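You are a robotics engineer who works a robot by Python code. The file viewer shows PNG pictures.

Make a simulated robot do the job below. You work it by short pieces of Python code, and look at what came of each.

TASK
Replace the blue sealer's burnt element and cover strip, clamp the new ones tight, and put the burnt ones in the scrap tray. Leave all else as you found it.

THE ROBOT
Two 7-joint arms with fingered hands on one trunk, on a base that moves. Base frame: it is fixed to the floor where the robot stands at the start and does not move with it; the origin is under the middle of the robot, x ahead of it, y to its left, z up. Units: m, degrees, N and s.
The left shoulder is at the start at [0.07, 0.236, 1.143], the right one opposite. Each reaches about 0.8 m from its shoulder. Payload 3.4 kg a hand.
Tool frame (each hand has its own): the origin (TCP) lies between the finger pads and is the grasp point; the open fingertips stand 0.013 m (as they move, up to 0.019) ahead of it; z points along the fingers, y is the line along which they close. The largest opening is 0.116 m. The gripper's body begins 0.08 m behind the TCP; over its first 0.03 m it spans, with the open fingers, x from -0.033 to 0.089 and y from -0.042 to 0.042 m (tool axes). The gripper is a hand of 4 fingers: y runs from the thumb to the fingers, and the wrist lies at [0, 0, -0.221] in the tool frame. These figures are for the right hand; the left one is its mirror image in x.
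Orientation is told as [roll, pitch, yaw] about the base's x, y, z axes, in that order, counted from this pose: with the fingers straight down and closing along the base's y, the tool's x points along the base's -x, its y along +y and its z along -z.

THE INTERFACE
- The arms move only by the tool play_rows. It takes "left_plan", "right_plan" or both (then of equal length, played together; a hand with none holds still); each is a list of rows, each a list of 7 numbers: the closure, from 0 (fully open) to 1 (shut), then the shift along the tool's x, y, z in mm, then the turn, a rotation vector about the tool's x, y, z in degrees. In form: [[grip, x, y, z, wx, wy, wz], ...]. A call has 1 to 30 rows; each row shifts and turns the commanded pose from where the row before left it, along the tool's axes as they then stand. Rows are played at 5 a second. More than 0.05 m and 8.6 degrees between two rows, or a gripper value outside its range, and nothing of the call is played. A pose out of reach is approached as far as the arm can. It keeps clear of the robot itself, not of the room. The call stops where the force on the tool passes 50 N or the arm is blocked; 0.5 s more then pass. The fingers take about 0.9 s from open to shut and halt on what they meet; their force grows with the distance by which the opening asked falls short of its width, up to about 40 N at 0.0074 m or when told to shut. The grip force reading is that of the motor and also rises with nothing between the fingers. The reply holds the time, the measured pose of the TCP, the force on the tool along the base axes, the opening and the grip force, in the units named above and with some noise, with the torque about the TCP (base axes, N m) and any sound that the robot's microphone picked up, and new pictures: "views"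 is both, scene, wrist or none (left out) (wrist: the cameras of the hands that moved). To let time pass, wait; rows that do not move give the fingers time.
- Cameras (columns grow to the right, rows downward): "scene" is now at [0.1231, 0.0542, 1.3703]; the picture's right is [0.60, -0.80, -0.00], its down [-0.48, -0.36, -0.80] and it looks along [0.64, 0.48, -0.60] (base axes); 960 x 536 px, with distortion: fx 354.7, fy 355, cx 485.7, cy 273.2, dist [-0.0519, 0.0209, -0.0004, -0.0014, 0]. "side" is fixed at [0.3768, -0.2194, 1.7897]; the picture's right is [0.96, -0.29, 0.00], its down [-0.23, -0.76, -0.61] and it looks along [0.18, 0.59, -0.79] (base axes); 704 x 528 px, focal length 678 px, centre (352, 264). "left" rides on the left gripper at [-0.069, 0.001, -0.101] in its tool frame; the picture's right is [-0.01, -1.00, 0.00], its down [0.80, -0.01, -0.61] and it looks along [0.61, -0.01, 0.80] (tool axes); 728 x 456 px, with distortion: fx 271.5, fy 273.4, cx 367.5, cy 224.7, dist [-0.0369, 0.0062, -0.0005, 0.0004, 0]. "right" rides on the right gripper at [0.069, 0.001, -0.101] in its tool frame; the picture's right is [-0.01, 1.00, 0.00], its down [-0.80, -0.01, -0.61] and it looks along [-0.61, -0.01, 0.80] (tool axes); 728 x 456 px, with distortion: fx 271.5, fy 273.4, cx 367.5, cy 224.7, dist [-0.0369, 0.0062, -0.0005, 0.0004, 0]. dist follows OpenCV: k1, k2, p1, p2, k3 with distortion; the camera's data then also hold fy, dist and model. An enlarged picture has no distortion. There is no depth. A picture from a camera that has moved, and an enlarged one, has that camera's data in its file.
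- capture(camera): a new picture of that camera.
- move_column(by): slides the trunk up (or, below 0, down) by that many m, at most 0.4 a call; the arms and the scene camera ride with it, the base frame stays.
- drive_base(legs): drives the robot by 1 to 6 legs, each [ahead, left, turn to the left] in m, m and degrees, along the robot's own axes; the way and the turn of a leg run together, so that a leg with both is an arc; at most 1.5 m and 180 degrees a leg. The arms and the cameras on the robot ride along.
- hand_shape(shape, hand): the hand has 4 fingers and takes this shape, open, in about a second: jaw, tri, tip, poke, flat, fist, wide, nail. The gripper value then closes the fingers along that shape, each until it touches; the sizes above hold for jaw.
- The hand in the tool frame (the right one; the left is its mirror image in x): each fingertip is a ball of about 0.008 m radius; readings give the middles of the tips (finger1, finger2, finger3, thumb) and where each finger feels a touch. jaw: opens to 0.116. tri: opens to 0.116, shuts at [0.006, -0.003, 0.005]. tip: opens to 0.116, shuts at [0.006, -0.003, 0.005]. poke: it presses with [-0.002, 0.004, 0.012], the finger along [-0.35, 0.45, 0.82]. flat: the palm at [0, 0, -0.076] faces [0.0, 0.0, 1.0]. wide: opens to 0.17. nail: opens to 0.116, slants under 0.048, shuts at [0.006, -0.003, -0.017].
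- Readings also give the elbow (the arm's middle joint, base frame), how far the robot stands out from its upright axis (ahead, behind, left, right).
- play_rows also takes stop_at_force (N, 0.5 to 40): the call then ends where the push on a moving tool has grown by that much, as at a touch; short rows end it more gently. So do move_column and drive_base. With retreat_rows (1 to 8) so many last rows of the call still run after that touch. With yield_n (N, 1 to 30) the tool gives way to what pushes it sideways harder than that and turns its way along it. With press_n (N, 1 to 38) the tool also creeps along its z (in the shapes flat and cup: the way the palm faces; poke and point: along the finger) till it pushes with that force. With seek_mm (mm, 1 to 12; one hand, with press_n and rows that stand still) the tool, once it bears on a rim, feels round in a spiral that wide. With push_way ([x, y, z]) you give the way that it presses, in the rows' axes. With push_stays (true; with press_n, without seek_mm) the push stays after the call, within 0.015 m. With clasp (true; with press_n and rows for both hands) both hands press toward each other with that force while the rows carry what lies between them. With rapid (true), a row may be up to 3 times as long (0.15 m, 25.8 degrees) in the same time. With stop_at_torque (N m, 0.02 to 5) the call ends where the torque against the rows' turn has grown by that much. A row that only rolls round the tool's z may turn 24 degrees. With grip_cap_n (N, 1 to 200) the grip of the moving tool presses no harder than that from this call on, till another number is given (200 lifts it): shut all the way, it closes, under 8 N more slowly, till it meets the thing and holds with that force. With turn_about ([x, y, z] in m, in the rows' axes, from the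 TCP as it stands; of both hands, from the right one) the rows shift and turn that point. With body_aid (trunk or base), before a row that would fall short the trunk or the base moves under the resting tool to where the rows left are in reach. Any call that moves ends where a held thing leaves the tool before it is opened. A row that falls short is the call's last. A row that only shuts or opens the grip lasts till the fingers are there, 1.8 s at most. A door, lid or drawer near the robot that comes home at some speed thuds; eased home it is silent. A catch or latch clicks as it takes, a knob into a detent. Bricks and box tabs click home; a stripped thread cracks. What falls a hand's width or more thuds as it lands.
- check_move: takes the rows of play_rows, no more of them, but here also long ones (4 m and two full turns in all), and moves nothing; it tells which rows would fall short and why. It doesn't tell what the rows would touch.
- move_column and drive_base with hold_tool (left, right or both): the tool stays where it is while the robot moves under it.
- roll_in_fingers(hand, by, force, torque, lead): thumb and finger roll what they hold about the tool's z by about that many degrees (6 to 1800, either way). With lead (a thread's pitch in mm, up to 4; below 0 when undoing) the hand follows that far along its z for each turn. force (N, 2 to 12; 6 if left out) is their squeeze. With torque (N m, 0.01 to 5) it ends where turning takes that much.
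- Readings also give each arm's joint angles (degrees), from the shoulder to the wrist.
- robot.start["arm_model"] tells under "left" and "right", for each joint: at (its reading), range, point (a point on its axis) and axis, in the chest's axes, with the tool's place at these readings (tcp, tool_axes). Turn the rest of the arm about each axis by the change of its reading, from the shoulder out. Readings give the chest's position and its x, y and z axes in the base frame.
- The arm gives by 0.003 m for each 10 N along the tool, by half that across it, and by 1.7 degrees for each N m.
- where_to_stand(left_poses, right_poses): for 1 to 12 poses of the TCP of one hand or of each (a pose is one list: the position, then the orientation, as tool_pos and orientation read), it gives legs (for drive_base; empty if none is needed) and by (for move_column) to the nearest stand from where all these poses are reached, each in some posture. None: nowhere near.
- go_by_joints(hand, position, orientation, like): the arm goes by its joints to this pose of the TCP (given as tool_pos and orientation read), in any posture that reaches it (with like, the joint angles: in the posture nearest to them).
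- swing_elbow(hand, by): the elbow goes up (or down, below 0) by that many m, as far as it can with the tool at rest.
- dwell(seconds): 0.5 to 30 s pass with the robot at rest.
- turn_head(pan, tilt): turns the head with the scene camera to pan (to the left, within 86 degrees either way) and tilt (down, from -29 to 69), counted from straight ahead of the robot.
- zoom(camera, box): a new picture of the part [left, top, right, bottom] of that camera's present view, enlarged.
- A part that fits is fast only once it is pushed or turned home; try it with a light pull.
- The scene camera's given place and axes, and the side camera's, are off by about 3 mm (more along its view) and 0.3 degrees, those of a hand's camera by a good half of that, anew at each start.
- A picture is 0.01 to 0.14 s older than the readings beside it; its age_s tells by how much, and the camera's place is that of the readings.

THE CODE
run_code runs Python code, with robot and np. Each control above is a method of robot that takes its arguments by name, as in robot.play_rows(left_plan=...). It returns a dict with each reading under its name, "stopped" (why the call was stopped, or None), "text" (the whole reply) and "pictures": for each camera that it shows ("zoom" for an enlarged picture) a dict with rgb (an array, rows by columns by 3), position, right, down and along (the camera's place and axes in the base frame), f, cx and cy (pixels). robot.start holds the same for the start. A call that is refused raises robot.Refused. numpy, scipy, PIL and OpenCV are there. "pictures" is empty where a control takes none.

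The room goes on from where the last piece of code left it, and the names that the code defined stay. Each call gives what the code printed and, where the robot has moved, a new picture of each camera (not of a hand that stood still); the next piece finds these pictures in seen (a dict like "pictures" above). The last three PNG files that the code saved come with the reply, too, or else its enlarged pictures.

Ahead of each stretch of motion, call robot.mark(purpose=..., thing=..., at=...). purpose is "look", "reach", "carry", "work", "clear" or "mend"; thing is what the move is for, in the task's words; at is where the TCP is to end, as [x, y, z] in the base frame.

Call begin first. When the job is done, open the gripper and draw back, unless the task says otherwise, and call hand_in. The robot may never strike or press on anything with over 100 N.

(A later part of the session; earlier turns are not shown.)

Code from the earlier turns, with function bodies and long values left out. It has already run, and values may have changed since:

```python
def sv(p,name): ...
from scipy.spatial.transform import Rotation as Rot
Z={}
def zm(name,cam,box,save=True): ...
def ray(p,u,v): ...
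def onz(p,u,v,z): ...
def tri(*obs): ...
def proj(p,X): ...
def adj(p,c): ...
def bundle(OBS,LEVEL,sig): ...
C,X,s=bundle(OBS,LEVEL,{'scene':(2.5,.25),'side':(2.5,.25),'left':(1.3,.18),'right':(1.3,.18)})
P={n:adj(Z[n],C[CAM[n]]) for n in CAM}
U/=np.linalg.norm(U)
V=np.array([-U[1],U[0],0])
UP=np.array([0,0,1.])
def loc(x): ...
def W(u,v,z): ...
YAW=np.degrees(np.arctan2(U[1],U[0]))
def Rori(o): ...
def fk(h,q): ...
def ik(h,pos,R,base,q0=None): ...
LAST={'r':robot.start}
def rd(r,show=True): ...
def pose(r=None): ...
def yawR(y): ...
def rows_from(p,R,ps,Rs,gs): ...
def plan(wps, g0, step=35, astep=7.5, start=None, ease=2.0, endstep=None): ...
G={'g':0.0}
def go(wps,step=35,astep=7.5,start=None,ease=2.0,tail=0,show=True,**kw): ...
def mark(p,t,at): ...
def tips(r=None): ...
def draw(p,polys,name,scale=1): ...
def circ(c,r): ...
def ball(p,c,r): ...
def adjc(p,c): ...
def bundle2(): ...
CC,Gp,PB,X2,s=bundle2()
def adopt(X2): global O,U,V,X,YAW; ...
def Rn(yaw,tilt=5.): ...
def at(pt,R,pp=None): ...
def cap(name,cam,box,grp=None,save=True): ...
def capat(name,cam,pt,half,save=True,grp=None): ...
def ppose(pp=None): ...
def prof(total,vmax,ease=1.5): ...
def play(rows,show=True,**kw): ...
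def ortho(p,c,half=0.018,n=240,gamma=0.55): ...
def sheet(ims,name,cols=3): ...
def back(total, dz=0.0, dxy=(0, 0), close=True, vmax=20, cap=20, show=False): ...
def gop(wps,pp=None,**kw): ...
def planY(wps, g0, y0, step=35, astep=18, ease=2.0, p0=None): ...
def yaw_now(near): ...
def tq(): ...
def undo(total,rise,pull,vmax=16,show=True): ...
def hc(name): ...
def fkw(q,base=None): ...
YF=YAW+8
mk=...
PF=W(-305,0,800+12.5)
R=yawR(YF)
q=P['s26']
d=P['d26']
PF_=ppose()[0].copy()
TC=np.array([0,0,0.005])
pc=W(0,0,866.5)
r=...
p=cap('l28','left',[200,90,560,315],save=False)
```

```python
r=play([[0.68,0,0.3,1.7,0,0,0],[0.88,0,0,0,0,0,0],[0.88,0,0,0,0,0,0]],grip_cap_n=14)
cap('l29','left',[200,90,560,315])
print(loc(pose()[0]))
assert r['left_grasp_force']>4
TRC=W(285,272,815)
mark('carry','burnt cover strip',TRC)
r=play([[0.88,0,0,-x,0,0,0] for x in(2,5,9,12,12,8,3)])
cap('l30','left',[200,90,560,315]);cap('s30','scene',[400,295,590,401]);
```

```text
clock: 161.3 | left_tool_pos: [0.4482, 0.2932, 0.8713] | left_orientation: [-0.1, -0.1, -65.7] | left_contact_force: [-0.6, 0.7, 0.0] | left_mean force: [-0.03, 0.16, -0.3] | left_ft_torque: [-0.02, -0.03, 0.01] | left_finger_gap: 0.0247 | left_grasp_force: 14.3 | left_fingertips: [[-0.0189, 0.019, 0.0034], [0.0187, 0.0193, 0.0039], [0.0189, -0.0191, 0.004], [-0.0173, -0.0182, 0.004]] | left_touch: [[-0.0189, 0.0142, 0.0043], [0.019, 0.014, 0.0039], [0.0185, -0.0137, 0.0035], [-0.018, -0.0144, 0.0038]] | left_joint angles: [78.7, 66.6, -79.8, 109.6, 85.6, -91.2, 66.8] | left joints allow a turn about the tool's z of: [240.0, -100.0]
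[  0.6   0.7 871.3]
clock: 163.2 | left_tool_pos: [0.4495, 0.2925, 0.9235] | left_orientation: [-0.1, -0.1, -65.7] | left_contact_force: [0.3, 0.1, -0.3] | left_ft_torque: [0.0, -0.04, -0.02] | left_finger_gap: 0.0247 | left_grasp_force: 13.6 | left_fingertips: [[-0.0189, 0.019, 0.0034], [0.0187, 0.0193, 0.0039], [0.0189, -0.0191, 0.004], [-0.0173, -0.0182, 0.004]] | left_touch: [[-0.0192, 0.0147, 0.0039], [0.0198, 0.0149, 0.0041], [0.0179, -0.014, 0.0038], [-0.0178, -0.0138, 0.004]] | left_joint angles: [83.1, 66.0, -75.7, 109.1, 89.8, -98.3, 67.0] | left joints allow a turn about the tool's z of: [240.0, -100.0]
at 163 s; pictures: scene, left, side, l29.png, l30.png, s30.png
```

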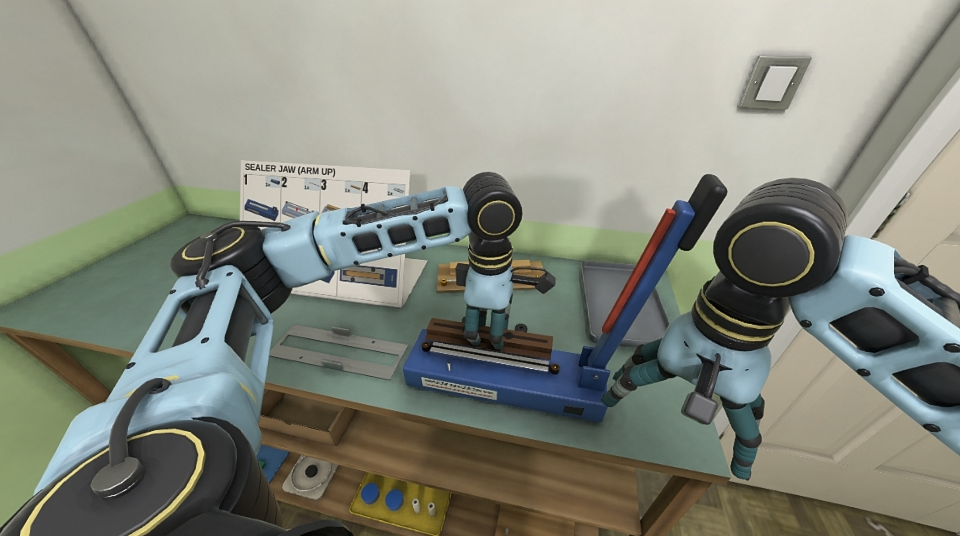

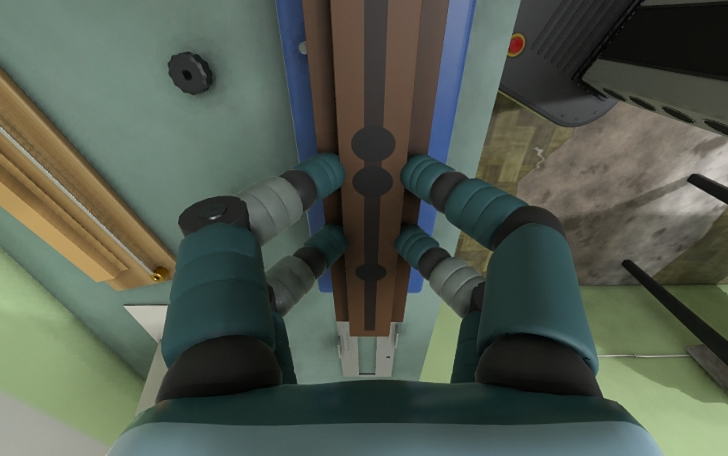

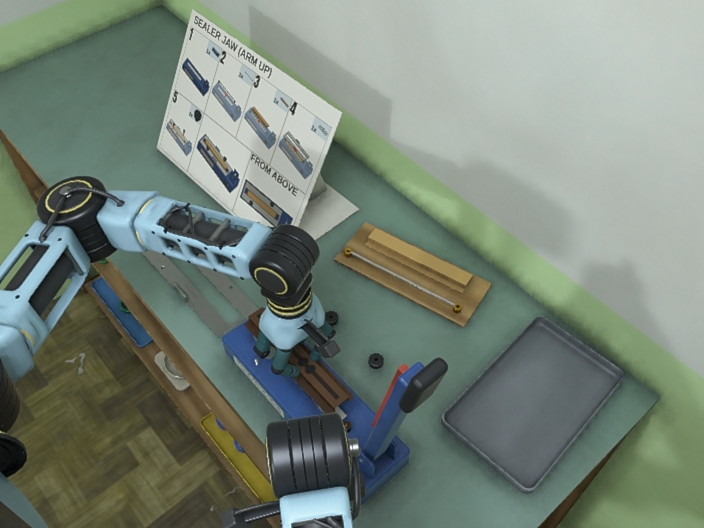

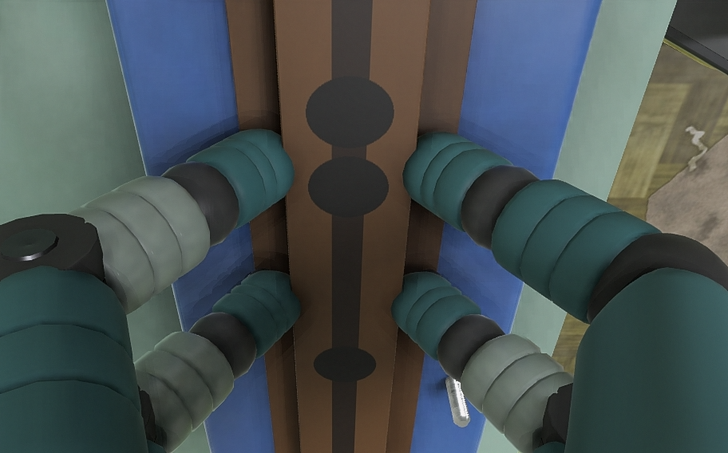

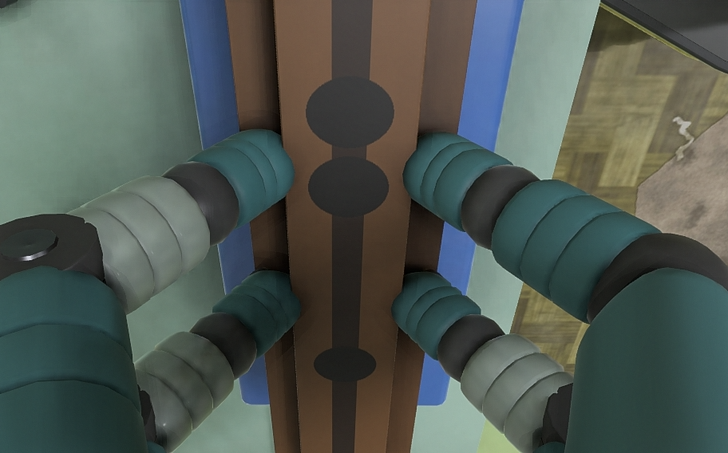

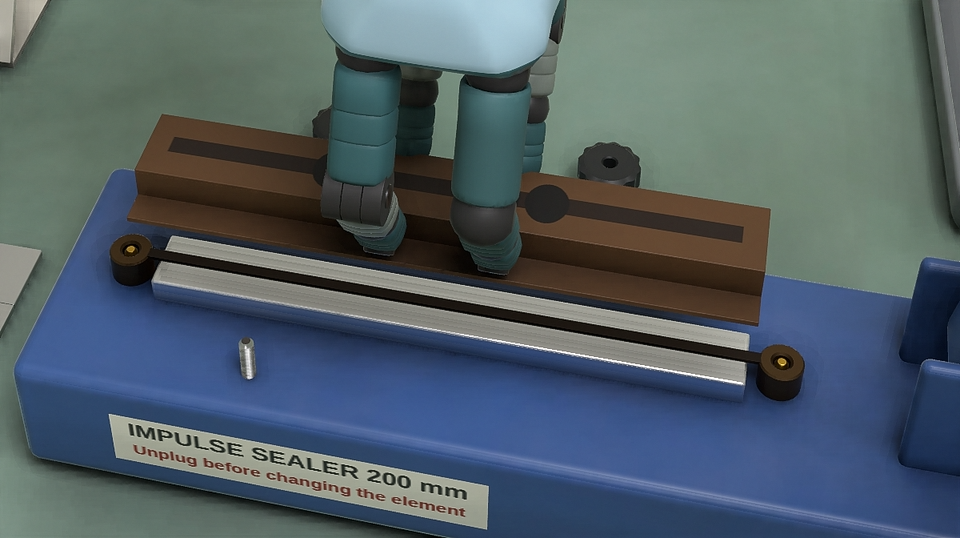

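```python
d4=adjc(Z['d4'],CC['side'])
e=[[onz(d4,*q,0.818) for q in ed] for ed in([(108,276),(320,52)],[(355,46),(541,174)],[(547,203),(334,466)],[(292,470),(102,317)])]
print([[loc(a) for a in b] for b in e])
TD=(e[0][1]-e[0][0]+e[2][0]-e[2][1]);TD/=np.linalg.norm(TD);TN=np.array([TD[1],-TD[0],0])
tl=[np.mean([a@TD for a in e[k]]) for k in(3,1)];tw=[np.mean([a@TN for a in e[k]]) for k in(0,2)]
TO=TD*np.mean(tl)+TN*np.mean(tw);YT=np.degrees(np.arctan2(TD[1],TD[0]));print('tray',loc(TO),YT,np.diff(tl),np.diff(tw))
HD=-14;Rb=Rot.from_euler('z',HD,degrees=True).as_matrix();BN=W(-8,-233,0)-Rb@[0.07,0.236,0];print('N',BN,loc(BN))
cz=1.09;bN=(BN[0],BN[1],HD,cz);q0=np.array(LAST['r']['left_joint angles'])
nc=(X['ncFL']+X['ncNL']+X['ncFR']+X['ncNR'])/4;YC=np.degrees(np.arctan2(*(X['ncFR']+X['ncNR']-X['ncFL']-X['ncNL'])[[1,0]]));YE=np.degrees(np.arctan2(*(X['neR']-X['neL'])[[1,0]]))
TRC=TO+TN*0.028-TD*0.012+UP*0.8175;TRE=TO-TN*0.036-TD*0.108+UP*0.812
for k,p,R in(('trayC',TRC,yawR(YT)),('trayC up',TRC+UP*.05,yawR(YT)),('trayE',at(TRE,Rn(YT,10)),Rn(YT,10)),('eyeL',at(W(-113,0,865),Rn(YAW,10)),Rn(YAW,10)),('eyeL up',at(W(-113,0,910),Rn(YAW,10)),Rn(YAW,10)),('neye',at(X['neL'],Rn(YE,10)),Rn(YE,10)),('ncov',nc,yawR(YC)),('mid',W(0,0,872),yawR(YAW))):
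    q,er,pts=ik('left',p,R,bN,q0);print(k,loc(p),np.round(q),round(er,1),'elbow',loc(pts[3]),'wrist',loc(pts[5]))
print('right tcp after',loc(BN+Rb@[0.411,0.018,0.99]))
Rpre=yawR(YT-HD-10);pre=W(-55,115,925);print('pre after',loc(BN+Rb@pre))
q,er,pts=ik('left',pre,Rpre,(0,0,0,cz),q0);print(np.round(q),er,loc(pts[3]),loc(BN+Rb@pts[3]))
```

```text
[[array([180.7, 150.9, 818. ]), array([160.5, 379.2, 818. ])], [array([173., 401., 818.]), array([314.9, 413.4, 818. ])], [array([329.8, 398.6, 818. ]), array([349.2, 162.8, 818. ])], [array([334.8, 142.7, 818. ]), array([197.2, 128.5, 818. ])]]
tray [255.2 271.4  -0. ] 29.2895749036971 [0.2725] [0.1696]
N [ 0.1069 -0.0076  0.    ] [ 133.4 -434.5    0. ]
trayC [284.1 261.8 817.5] [ 85.  20. -93.  24.  93. -84. 137.] 0.0 elbow [ 103.7   17.9 1068.3] wrist [ 284.2  261.9 1038.9]
trayC up [284.1 261.8 867.5] [ 92.  22. -99.  28.  99. -88. 138.] 0.0 elbow [  96.    22.1 1096. ] wrist [ 284.2  261.9 1088.9]
trayE [230.  143.  820.2] [  99.   49. -113.   80.  108.  -79.  160.] 0.0 elbow [ -33.6   40.2 1110.5] wrist [ 226.8  181.4 1038.2]
eyeL [-130.8    0.   873.2] [ 75. 136. -82. 141.  88. -87.  44.] 0.0 elbow [-277.4 -237.2 1141.1] wrist [ -92.4    0.1 1091.3]
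eyeL up [-130.8    0.   918.2] [ 77. 137. -72. 140.  95. -95.  42.] 0.0 elbow [-277.2 -242.4 1141.4] wrist [ -92.4    0.  1136.3]
neye [-178.7  238.3  827.8] [-12. 104. -15.  72. 104. -75.  34.] 0.0 elbow [-193.   -36.5 1141. ] wrist [-141.7  248.5 1045.8]
ncov [-66.  331.7 821.5] [ 84.  62. -92.  33.  95. -84.  26.] 0.0 elbow [ -88.9   29.2 1073.7] wrist [ -66.1  331.7 1042.9]
mid [  0.   0. 872.] [ 35. 128. -48. 144. 105. -63.  63.] 1.0 elbow [-230.4 -147.3 1226.4] wrist [   0.1    1.6 1093.4]
right tcp after [ 374.7 -101.2  990. ]
pre after [155.9 223.3 925. ]
[ 109.   58. -108.   77.  100.  -91.  140.] 0.00042508102630267136 [-235.3 -130.6 1137.7] [ -78.5   28.6 1137.7]
at 163 s; pictures: none, as the robot has not moved
```

```python
TRC=TO-TN*0.031-TD*0.008+UP*0.8175
mark('carry','burnt cover strip',TRC)
r=go([(W(-55,115,925),yawR(33),0.88)],step=30,astep=8.3)
assert not r['stopped']
r=rd(robot.drive_base(legs=[[0.107,0.005,-13.8]]))
print(r['robot x, y, heading'],r['chest position'],loc(pose()[0]),loc(r['left_elbow']),loc(r['right_tool_pos']))
```

```text
clock: 166.7 | left_tool_pos: [0.5285, 0.392, 0.9235] | left_orientation: [-0.1, -0.2, 32.9] | left_contact_force: [-0.1, -0.6, -0.6] | left_ft_torque: [-0.01, -0.04, 0.03] | left_finger_gap: 0.0247 | left_grasp_force: 14.2 | left_fingertips: [[-0.0189, 0.019, 0.0034], [0.0187, 0.0193, 0.0039], [0.0189, -0.0191, 0.004], [-0.0173, -0.0182, 0.004]] | left_touch: [[-0.0188, 0.0138, 0.0043], [0.0191, 0.014, 0.004], [0.019, -0.0143, 0.0049], [-0.0177, -0.0139, 0.0039]] | left_joint angles: [82.1, 60.1, -73.7, 79.7, 84.2, -98.1, 141.5] | left joints allow a turn about the tool's z of: [310.0, -30.0]
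clock: 168.3 | left_tool_pos: [0.7135, 0.245, 0.9234] | left_orientation: [0.3, -0.1, 18.9] | left_contact_force: [-0.3, -0.9, -0.2] | left_ft_torque: [0.0, -0.02, 0.01] | left_finger_gap: 0.0247 | left_grasp_force: 14.3 | left_fingertips: [[-0.0189, 0.019, 0.0034], [0.0187, 0.0193, 0.0039], [0.0189, -0.0191, 0.004], [-0.0173, -0.0182, 0.004]] | left_touch: [[-0.0192, 0.0138, 0.0043], [0.0198, 0.0135, 0.0041], [0.0188, -0.0142, 0.0044], [-0.0184, -0.0142, 0.0042]] | left_joint angles: [82.2, 59.7, -73.8, 79.4, 84.0, -98.5, 141.6]
[0.1033, -0.0087, -14.1] [0.1094, -0.0075, 1.1199] [154.1 222.3 923.4] [ -81.6   31.  1101. ] [ 374.5 -101.1  994.4]
at 168 s; pictures: scene, right, left, side
```

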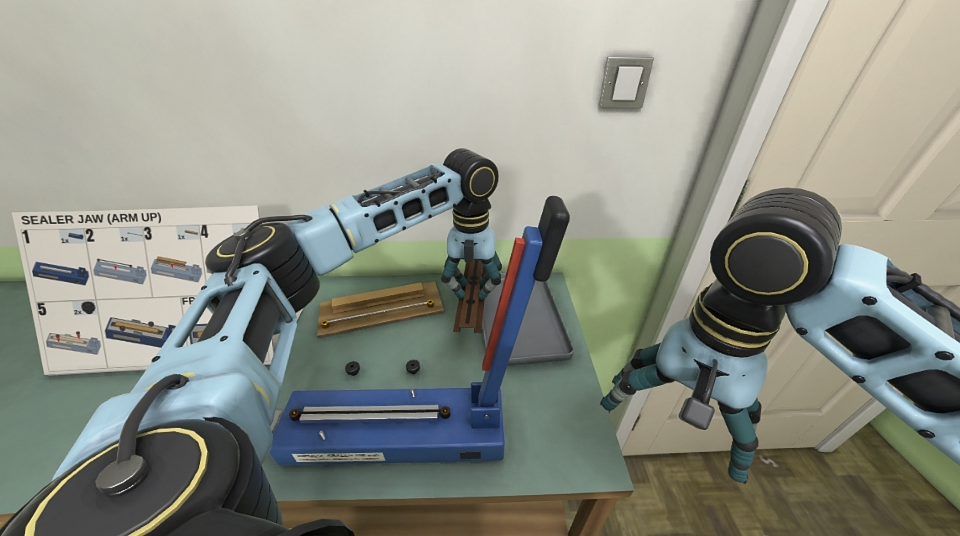

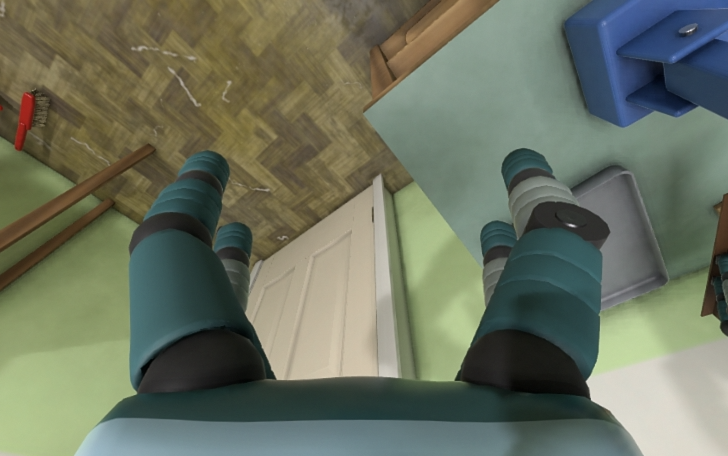

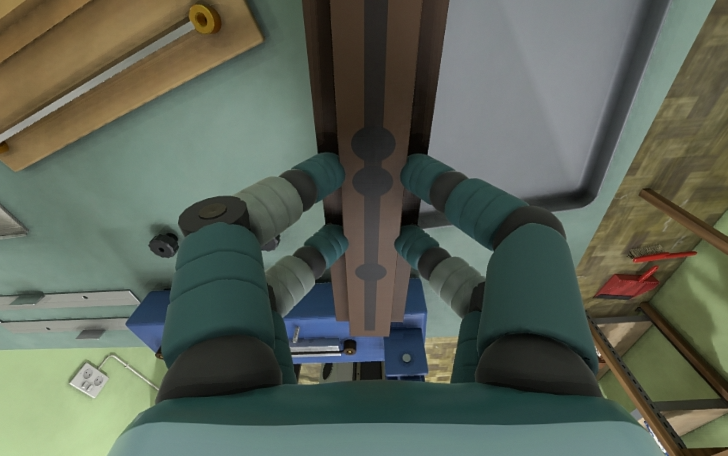

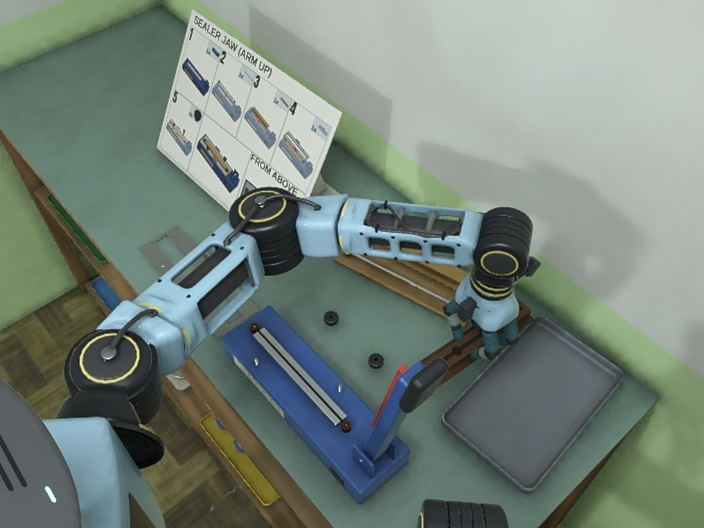

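```python
q=cap('s31','scene',[275,350,465,456],save=False);d=cap('d31','side',[225,305,395,440],save=False)
mk2=[([W(s*60.1,s*34.1,872.1)],'cyan') for s in(1,-1)]+[(circ(W(s*112.8,0,867.5),.007),'red') for s in(1,-1)]+[([W(-70.7,125,819.7)],'red'),([W(41.6,126.2,819.6)],'red')]
draw(q,mk2,'a.png');draw(d,mk2,'b.png')
rows=plan([(TRC+UP*0.07,yawR(YT),0.88),(TRC+UP*0.006,yawR(YT),0.88)],0.88,step=30,ease=2.5)
print(robot.check_move(left_plan=rows)['text'])
```

```text
every row is in reach
left fingertips at the last pose, as now bent (base frame): [[0.785, 0.221, 0.82], [0.752, 0.203, 0.82], [0.77, 0.17, 0.82], [0.803, 0.188, 0.82]]
at 168 s; pictures: scene, side, a.png, b.png
```

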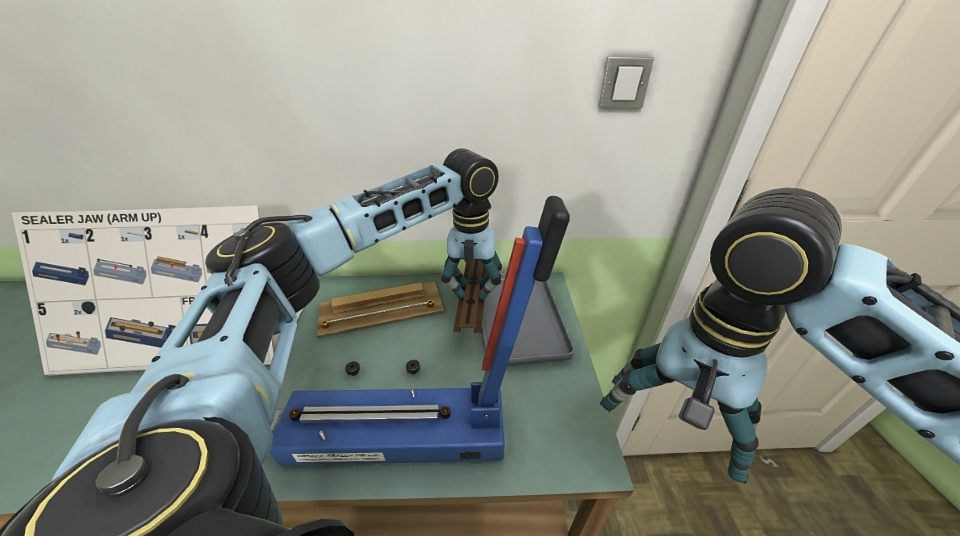

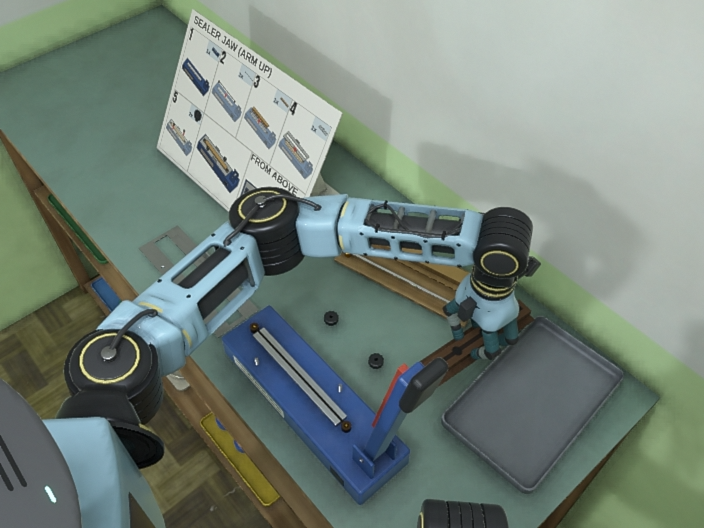

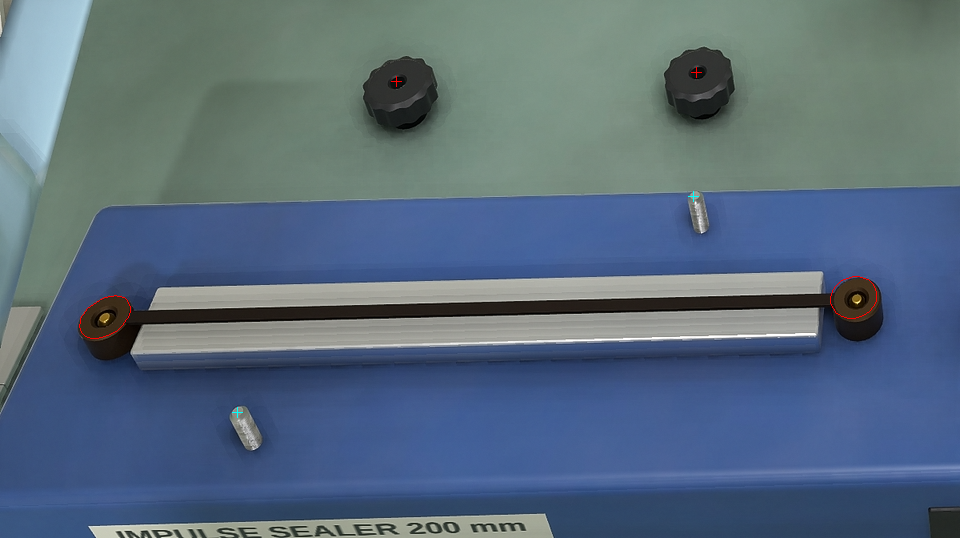

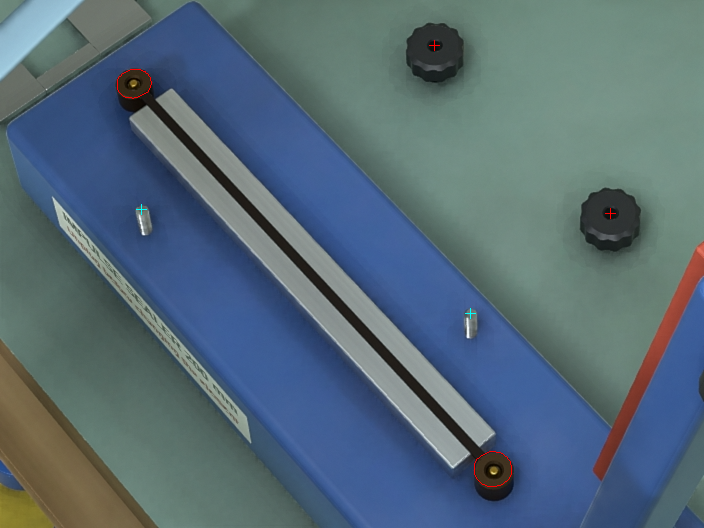

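```python
r=go([(TRC+UP*0.07,yawR(YT),0.88),(TRC+UP*0.006,yawR(YT),0.88)],step=30,ease=2.5)
assert not r['stopped']
r=play([[0.88,0,0,2.5,0,0,0]]*4,stop_at_force=2.5)
print(loc(pose()[0]),loc(r['left_elbow']))
```

```text
clock: 170.6 | left_tool_pos: [0.7783, 0.1948, 0.8242] | left_orientation: [-0.1, 0.0, 29.4] | left_contact_force: [-0.1, 0.1, -0.9] | left_ft_torque: [0.0, -0.07, -0.02] | left_finger_gap: 0.0247 | left_grasp_force: 13.9 | left_fingertips: [[-0.0189, 0.019, 0.0034], [0.0187, 0.0193, 0.0039], [0.0189, -0.0191, 0.004], [-0.0173, -0.0182, 0.004]] | left_touch: [[-0.0188, 0.0137, 0.0042], [0.019, 0.0131, 0.0046], [0.0189, -0.0139, 0.0035], [-0.0178, -0.0129, 0.0039]] | left_joint angles: [76.5, 38.4, -75.0, 49.8, 77.6, -87.9, 143.6] | left joints allow a turn about the tool's z of: [310.0, -30.0]
STOPPED stopped in row 4 (left hand): the force on the tool changed by as much as was asked; the commanded pose now lies on the row's line, as far along as the tool got
clock: 171.9 | left_tool_pos: [0.7782, 0.1957, 0.8195] | left_orientation: [-0.1, 0.1, 29.4] | left_contact_force: [1.3, -0.1, 1.9] | left_ft_torque: [0.04, 0.05, 0.0] | left_finger_gap: 0.0247 | left_grasp_force: 13.9 | left_fingertips: [[-0.0189, 0.019, 0.0034], [0.0187, 0.0193, 0.0039], [0.0189, -0.0191, 0.004], [-0.0173, -0.0182, 0.004]] | left_touch: [[-0.0194, 0.0145, 0.0041], [0.0194, 0.0135, 0.0047], [0.019, -0.0144, 0.0038], [-0.0179, -0.0137, 0.0038]] | left_joint angles: [75.9, 38.3, -74.8, 49.7, 77.4, -87.5, 143.5] | left joints allow a turn about the tool's z of: [310.0, -30.0] | stopped in row 4 (left hand): the force on the tool changed by as much as was asked; the commanded pose now lies on the row's line, as far along as the tool got
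[225.8 260.9 819.5] [  13.9   35.3 1063.4]
at 172 s; pictures: scene, left, side
```

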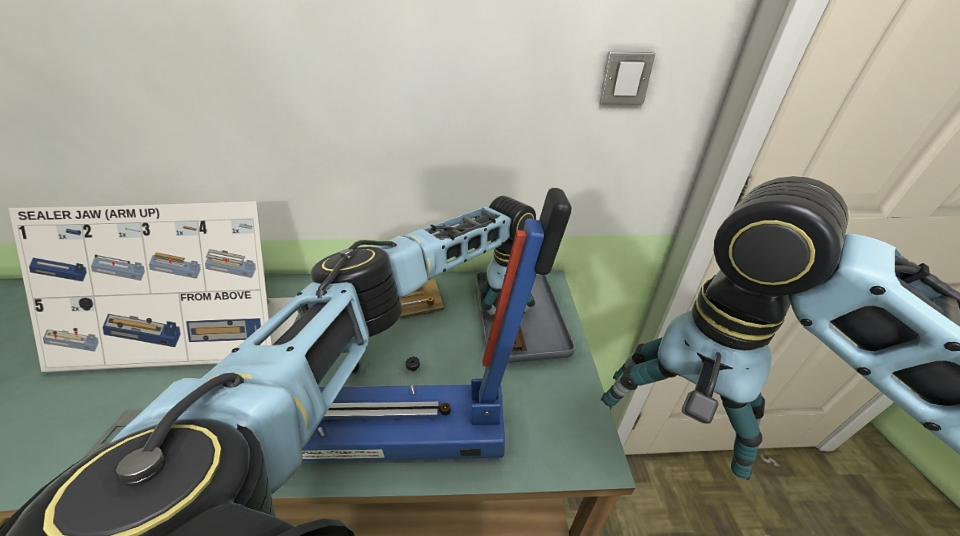

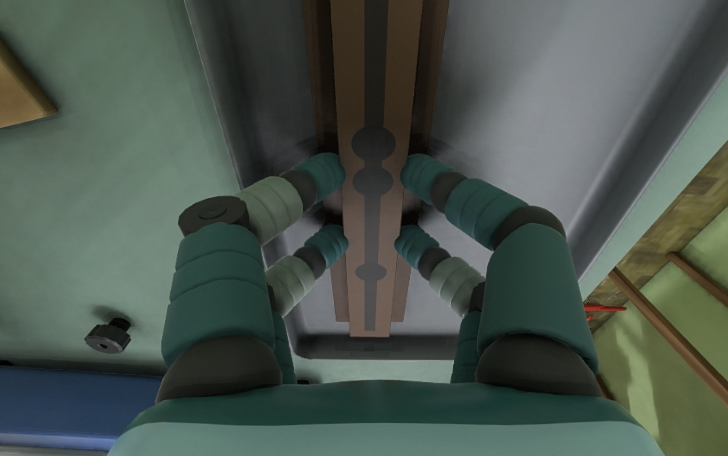

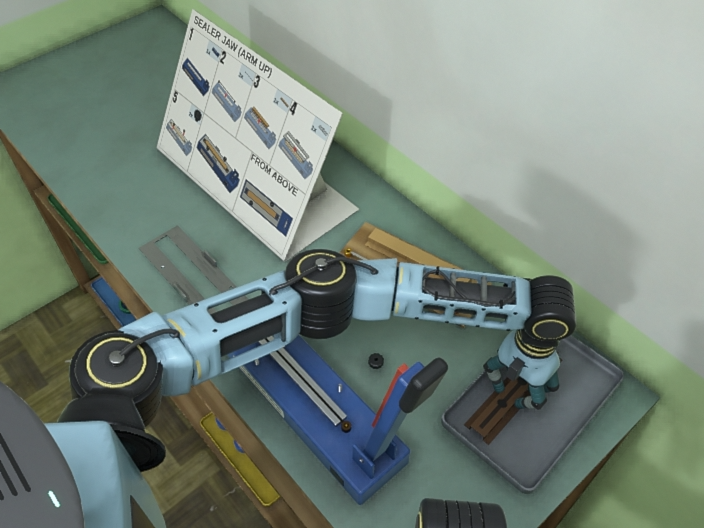

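```python
p,R=pose();GE=0.80
mark('clear','burnt cover strip',p+UP*0.07)
r=play([[0.68,0,0,0,0,0,0]],show=False)
RE=Rn(YAW,10);pe=W(-112.8,0,865.2)
wps=[(p+UP*0.075,R,0.68),(W(20,160,915),Rn(-15,4),0.74),(at(pe+UP*0.045,RE),RE,GE),(at(pe+UP*0.010,RE),RE,GE)]
rows=plan(wps,G['g'],step=42,astep=8.3,ease=2.5);print(len(rows),robot.check_move(left_plan=rows)['text'])
mark('reach','burnt element',at(pe,RE))
r=go(wps,step=42,astep=8.3,ease=2.5)
print(loc(ppose()[0]),loc(r['left_elbow']))
p=hc('h5');draw(p,mk2+[(ball(p,t,.0075),'yellow') for t in tips()],'h5.png')
```

```text
17 every row is in reach
left fingertips at the last pose, as now bent (base frame): [[0.424, 0.407, 0.875], [0.409, 0.441, 0.882], [0.361, 0.42, 0.882], [0.376, 0.385, 0.875]]
clock: 176.9 | left_tool_pos: [0.3919, 0.4122, 0.8846] | left_orientation: [0.1, 10.0, -65.8] | left_contact_force: [-1.0, 0.8, 0.0] | left_ft_torque: [0.05, 0.01, 0.01] | left_finger_gap: 0.023 | left_grasp_force: 0.0 | left_fingertips: [[-0.0185, 0.019, 0.0054], [0.0188, 0.0189, 0.0056], [0.0189, -0.0194, 0.0054], [-0.019, -0.0196, 0.0058]] | left_joint angles: [76.2, 136.5, -82.4, 141.6, 87.3, -87.7, 44.2] | left joints allow a turn about the tool's z of: [210.0, -130.0]
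[-113.2   -1.5  876.4] [-280.  -241.2 1148.1]
at 177 s; pictures: scene, left, side, h5.png
```

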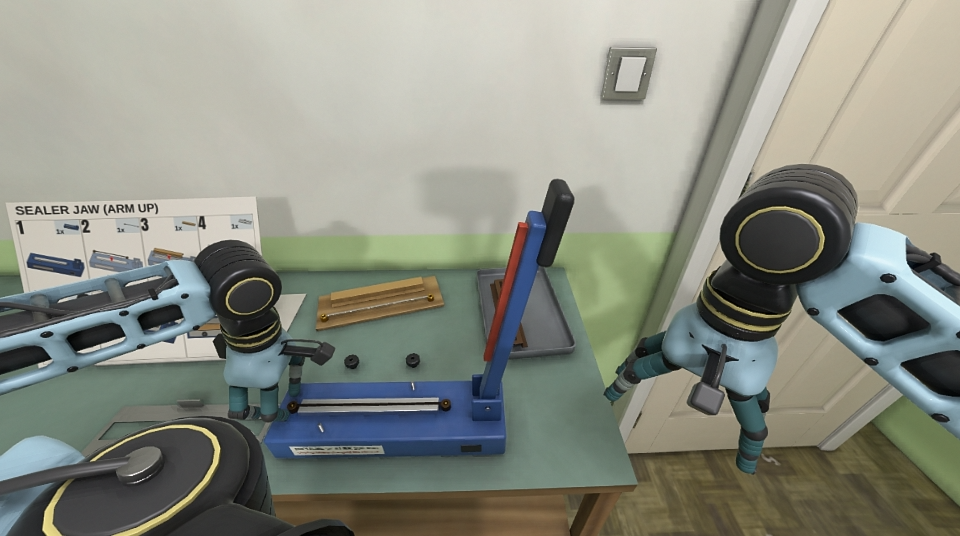

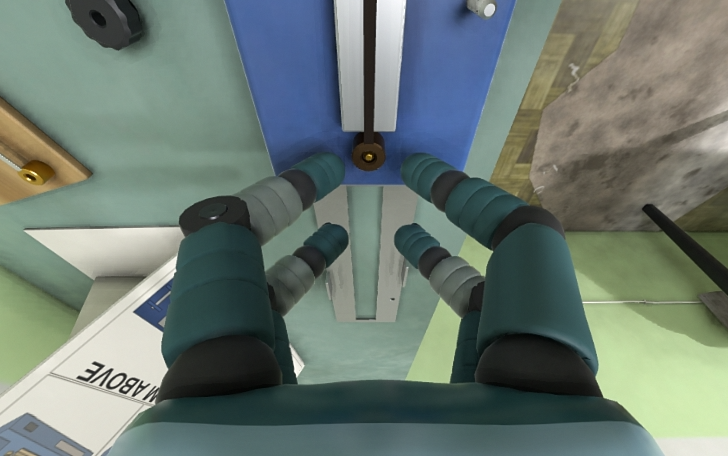

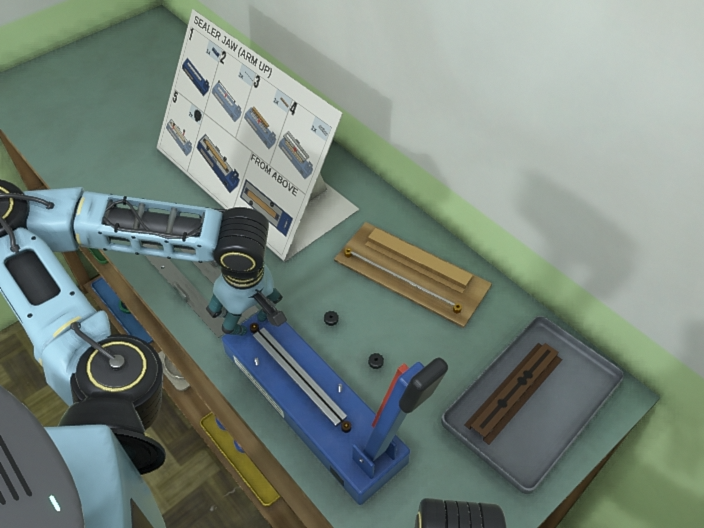

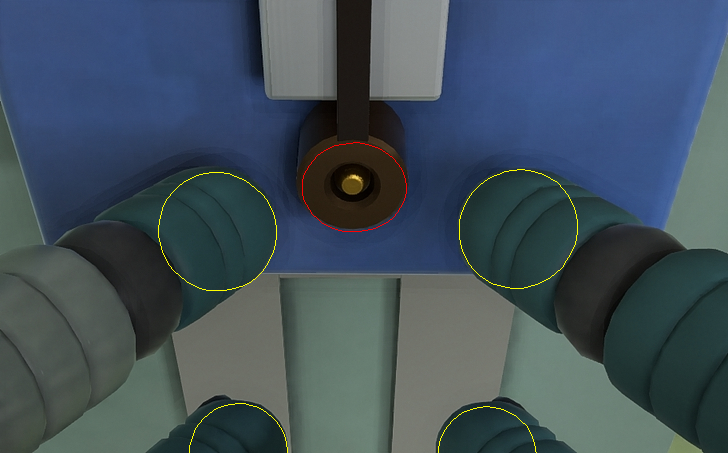

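```python
def wrow(g,du,dv,dz,R=None):
    R=pose()[1] if R is None else R;d=R.T@(du*U+dv*V+dz*UP);return [g,*d,0,0,0]
r=play([wrow(0.83,0.5,1,-3),wrow(0.83,0.5,1,-3),wrow(0.83,0,0,-2.5),wrow(0.83,0,0,-2),wrow(0.83,0,0,-1.5),wrow(0.83,0,0,-1)],stop_at_force=2)
print(loc(ppose()[0]));hc('h5');
r=play([[0.97,0,0,0,0,0,0],[0.97,0,0,0,0,0,0]],grip_cap_n=20);hc('h6');print([loc(t) for t in tips()])
```

```text
STOPPED stopped in row 6 (left hand): the force on the tool changed by as much as was asked; the commanded pose now lies on the row's line, as far along as the tool got
clock: 178.5 | left_tool_pos: [0.3951, 0.412, 0.8741] | left_orientation: [0.0, 10.0, -65.8] | left_contact_force: [1.1, -0.3, 0.1] | left_ft_torque: [-0.01, 0.02, 0.01] | left_finger_gap: 0.0194 | left_grasp_force: 0.1 | left_fingertips: [[-0.0189, 0.0179, 0.0053], [0.0184, 0.0173, 0.0056], [0.0188, -0.0174, 0.0055], [-0.0192, -0.0178, 0.0048]] | left_joint angles: [75.3, 135.5, -84.1, 141.2, 85.9, -86.0, 45.1] | left joints allow a turn about the tool's z of: [210.0, -120.0] | stopped in row 6 (left hand): the force on the tool changed by as much as was asked; the commanded pose now lies on the row's line, as far along as the tool got
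[-111.7    1.3  865.9]
clock: 179.8 | left_tool_pos: [0.395, 0.4119, 0.8738] | left_orientation: [0.1, 10.0, -65.8] | left_contact_force: [-0.7, -0.6, -0.2] | left_mean force: [-0.35, -0.38, 0.22] | left_ft_torque: [0.04, 0.03, -0.02] | left_finger_gap: 0.011 | left_grasp_force: 20.0 | left_fingertips: [[-0.0195, 0.0127, 0.0036], [0.0193, 0.0044, 0.0021], [0.0192, -0.0047, 0.0018], [-0.0195, -0.0123, 0.003]] | left_touch: [[-0.0181, 0.008, 0.0039], -, -, [-0.0173, -0.0068, 0.0041]] | left_joint angles: [75.3, 135.5, -84.1, 141.2, 85.8, -85.9, 45.1] | left joints allow a turn about the tool's z of: [210.0, -120.0]
[array([-110.8,   13.9,  866.9]), array([-148.8,    5.7,  875.1]), array([-148.7,   -3.4,  875.4]), array([-110.8,  -11.1,  867.4])]
at 180 s; pictures: scene, left, side, h5.png, h6.png
```

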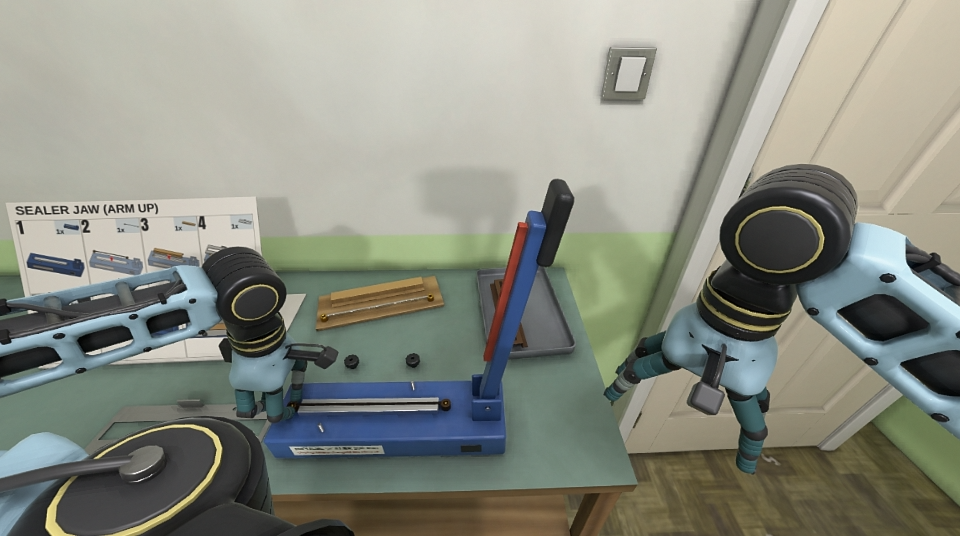

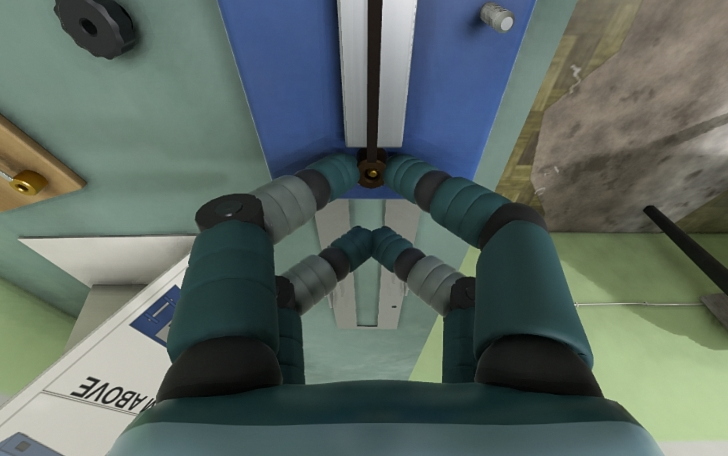

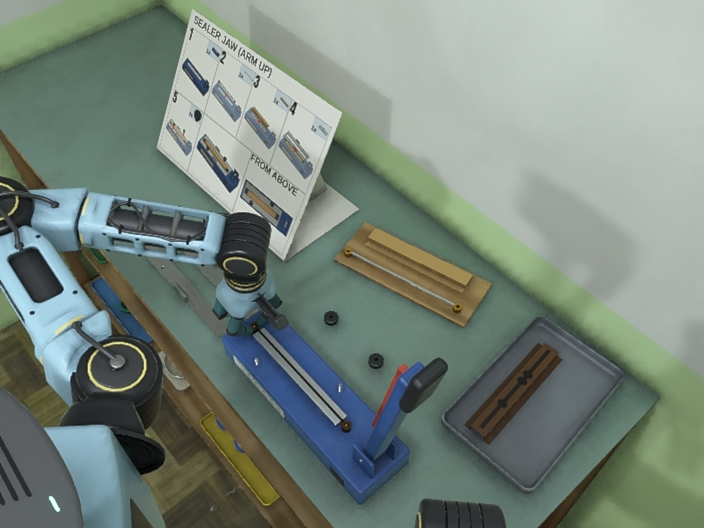

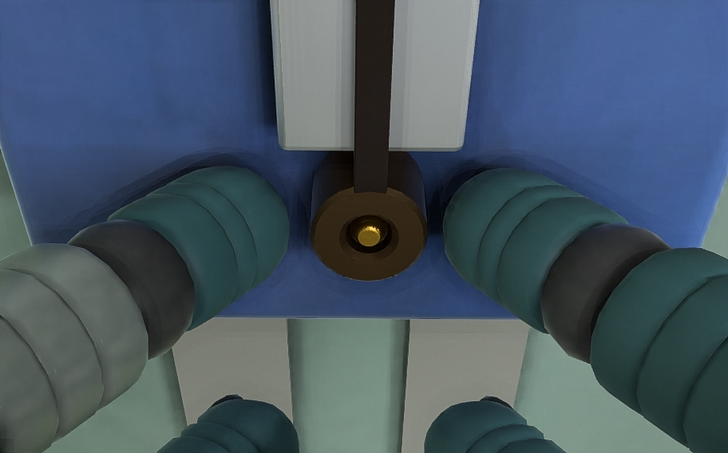

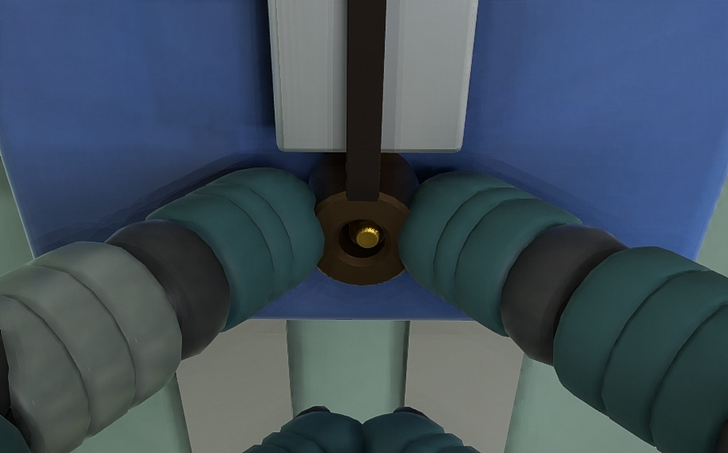

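```python
TRE=TO+TN*0.030-TD*0.112+UP*0.814
mark('carry','burnt element',at(TRE,Rn(YT-4,10)))
r=play([wrow(0.97,0,0,x) for x in(2,3,4,5,6,6,4)],stop_at_force=6)
hc('h6');q=cap('s32','scene',[275,350,465,456]);d=cap('d32','side',[225,295,395,440])
```

```text
STOPPED stopped in row 7 (left hand): the force on the tool changed by as much as was asked; the commanded pose now lies on the row's line, as far along as the tool got
clock: 181.6 | left_tool_pos: [0.3941, 0.4155, 0.8921] | left_orientation: [0.1, 10.1, -65.7] | left_contact_force: [-1.7, 3.7, 0.1] | left_ft_torque: [0.0, 0.0, 0.02] | left_finger_gap: 0.008 | left_grasp_force: 12.3 | left_fingertips: [[-0.0196, 0.0088, 0.0037], [0.0181, 0.006, 0.003], [0.0185, -0.0062, 0.0025], [-0.0174, -0.0103, 0.004]] | left_touch: [[-0.0198, 0.0061, 0.003], -, -, [-0.0191, -0.0067, 0.0031]] | left_joint angles: [75.6, 136.3, -80.1, 141.1, 89.0, -88.8, 44.1] | left joints allow a turn about the tool's z of: [210.0, -120.0] | stopped in row 7 (left hand): the force on the tool changed by as much as was asked; the commanded pose now lies on the row's line, as far along as the tool got
at 182 s; pictures: scene, left, side, h6.png, s32.png, d32.png
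```

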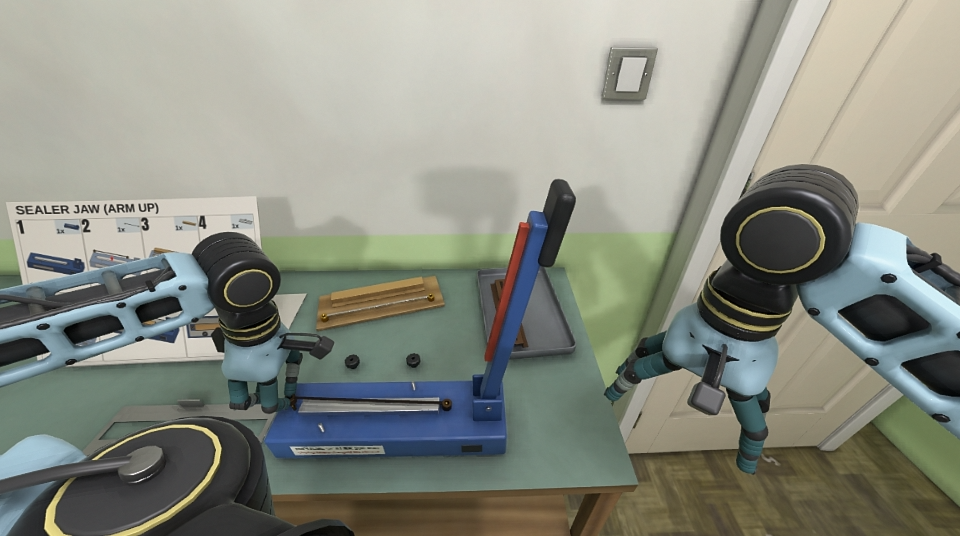

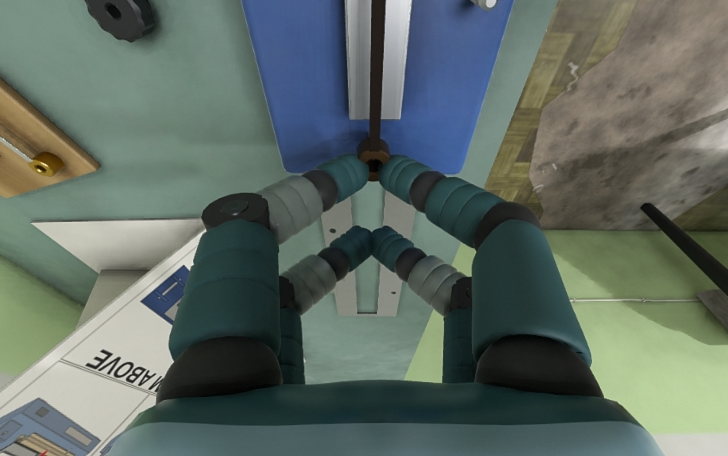

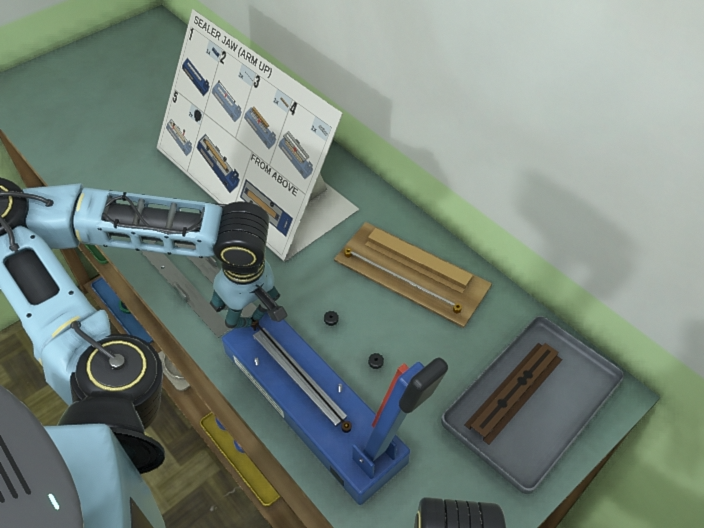

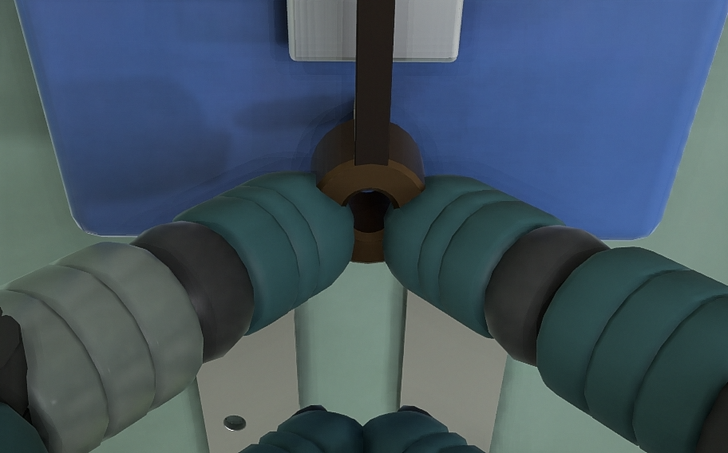

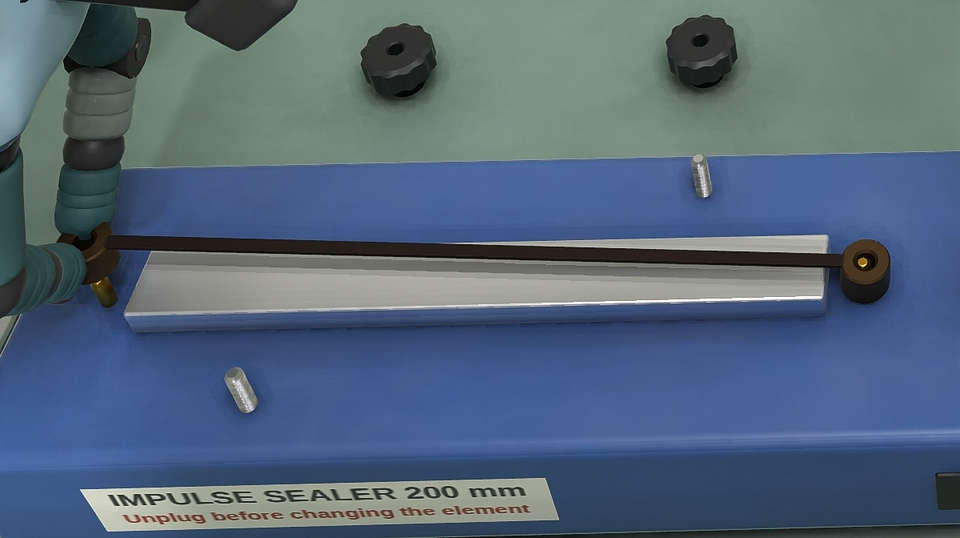

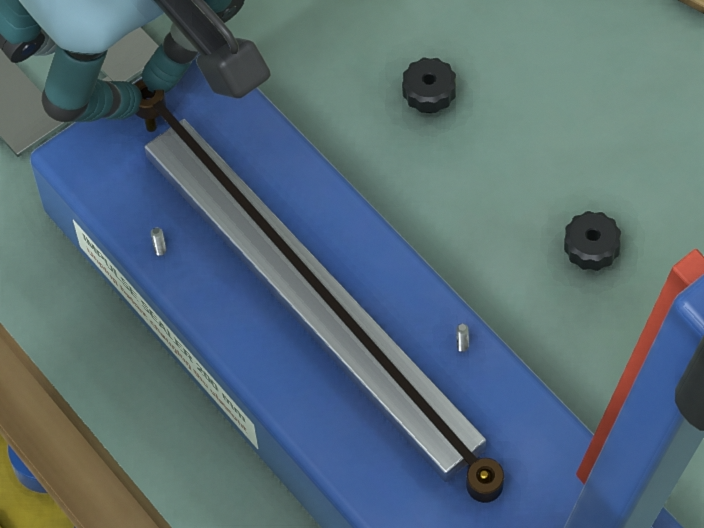

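```python
mark('mend','burnt element',at(pe,RE))
r=play([wrow(0.97,0.4,0,-x) for x in(2,3,3,3,2,2)],stop_at_force=3)
hc('h6');q=cap('s32','scene',[275,350,465,456]);d=cap('d32','side',[225,295,395,440])
```

```text
STOPPED stopped in row 4 (left hand): the force on the tool changed by as much as was asked; the commanded pose now lies on the row's line, as far along as the tool got
clock: 182.8 | left_tool_pos: [0.3933, 0.4161, 0.8888] | left_orientation: [-0.1, 10.3, -65.6] | left_contact_force: [-2.5, 5.1, 1.4] | left_ft_torque: [0.0, 0.02, -0.01] | left_finger_gap: 0.008 | left_grasp_force: 20.0 | left_fingertips: [[-0.0196, 0.0088, 0.0037], [0.0194, 0.0048, 0.0022], [0.0188, -0.005, 0.0018], [-0.0176, -0.0089, 0.0032]] | left_touch: [[-0.0195, 0.0061, 0.0035], -, -, [-0.0192, -0.0062, 0.0029]] | left_joint angles: [75.1, 136.1, -80.5, 141.0, 88.5, -88.3, 44.4] | left joints allow a turn about the tool's z of: [210.0, -120.0] | stopped in row 4 (left hand): the force on the tool changed by as much as was asked; the commanded pose now lies on the row's line, as far along as the tool got
at 183 s; pictures: scene, side, h6.png, s32.png, d32.png
```

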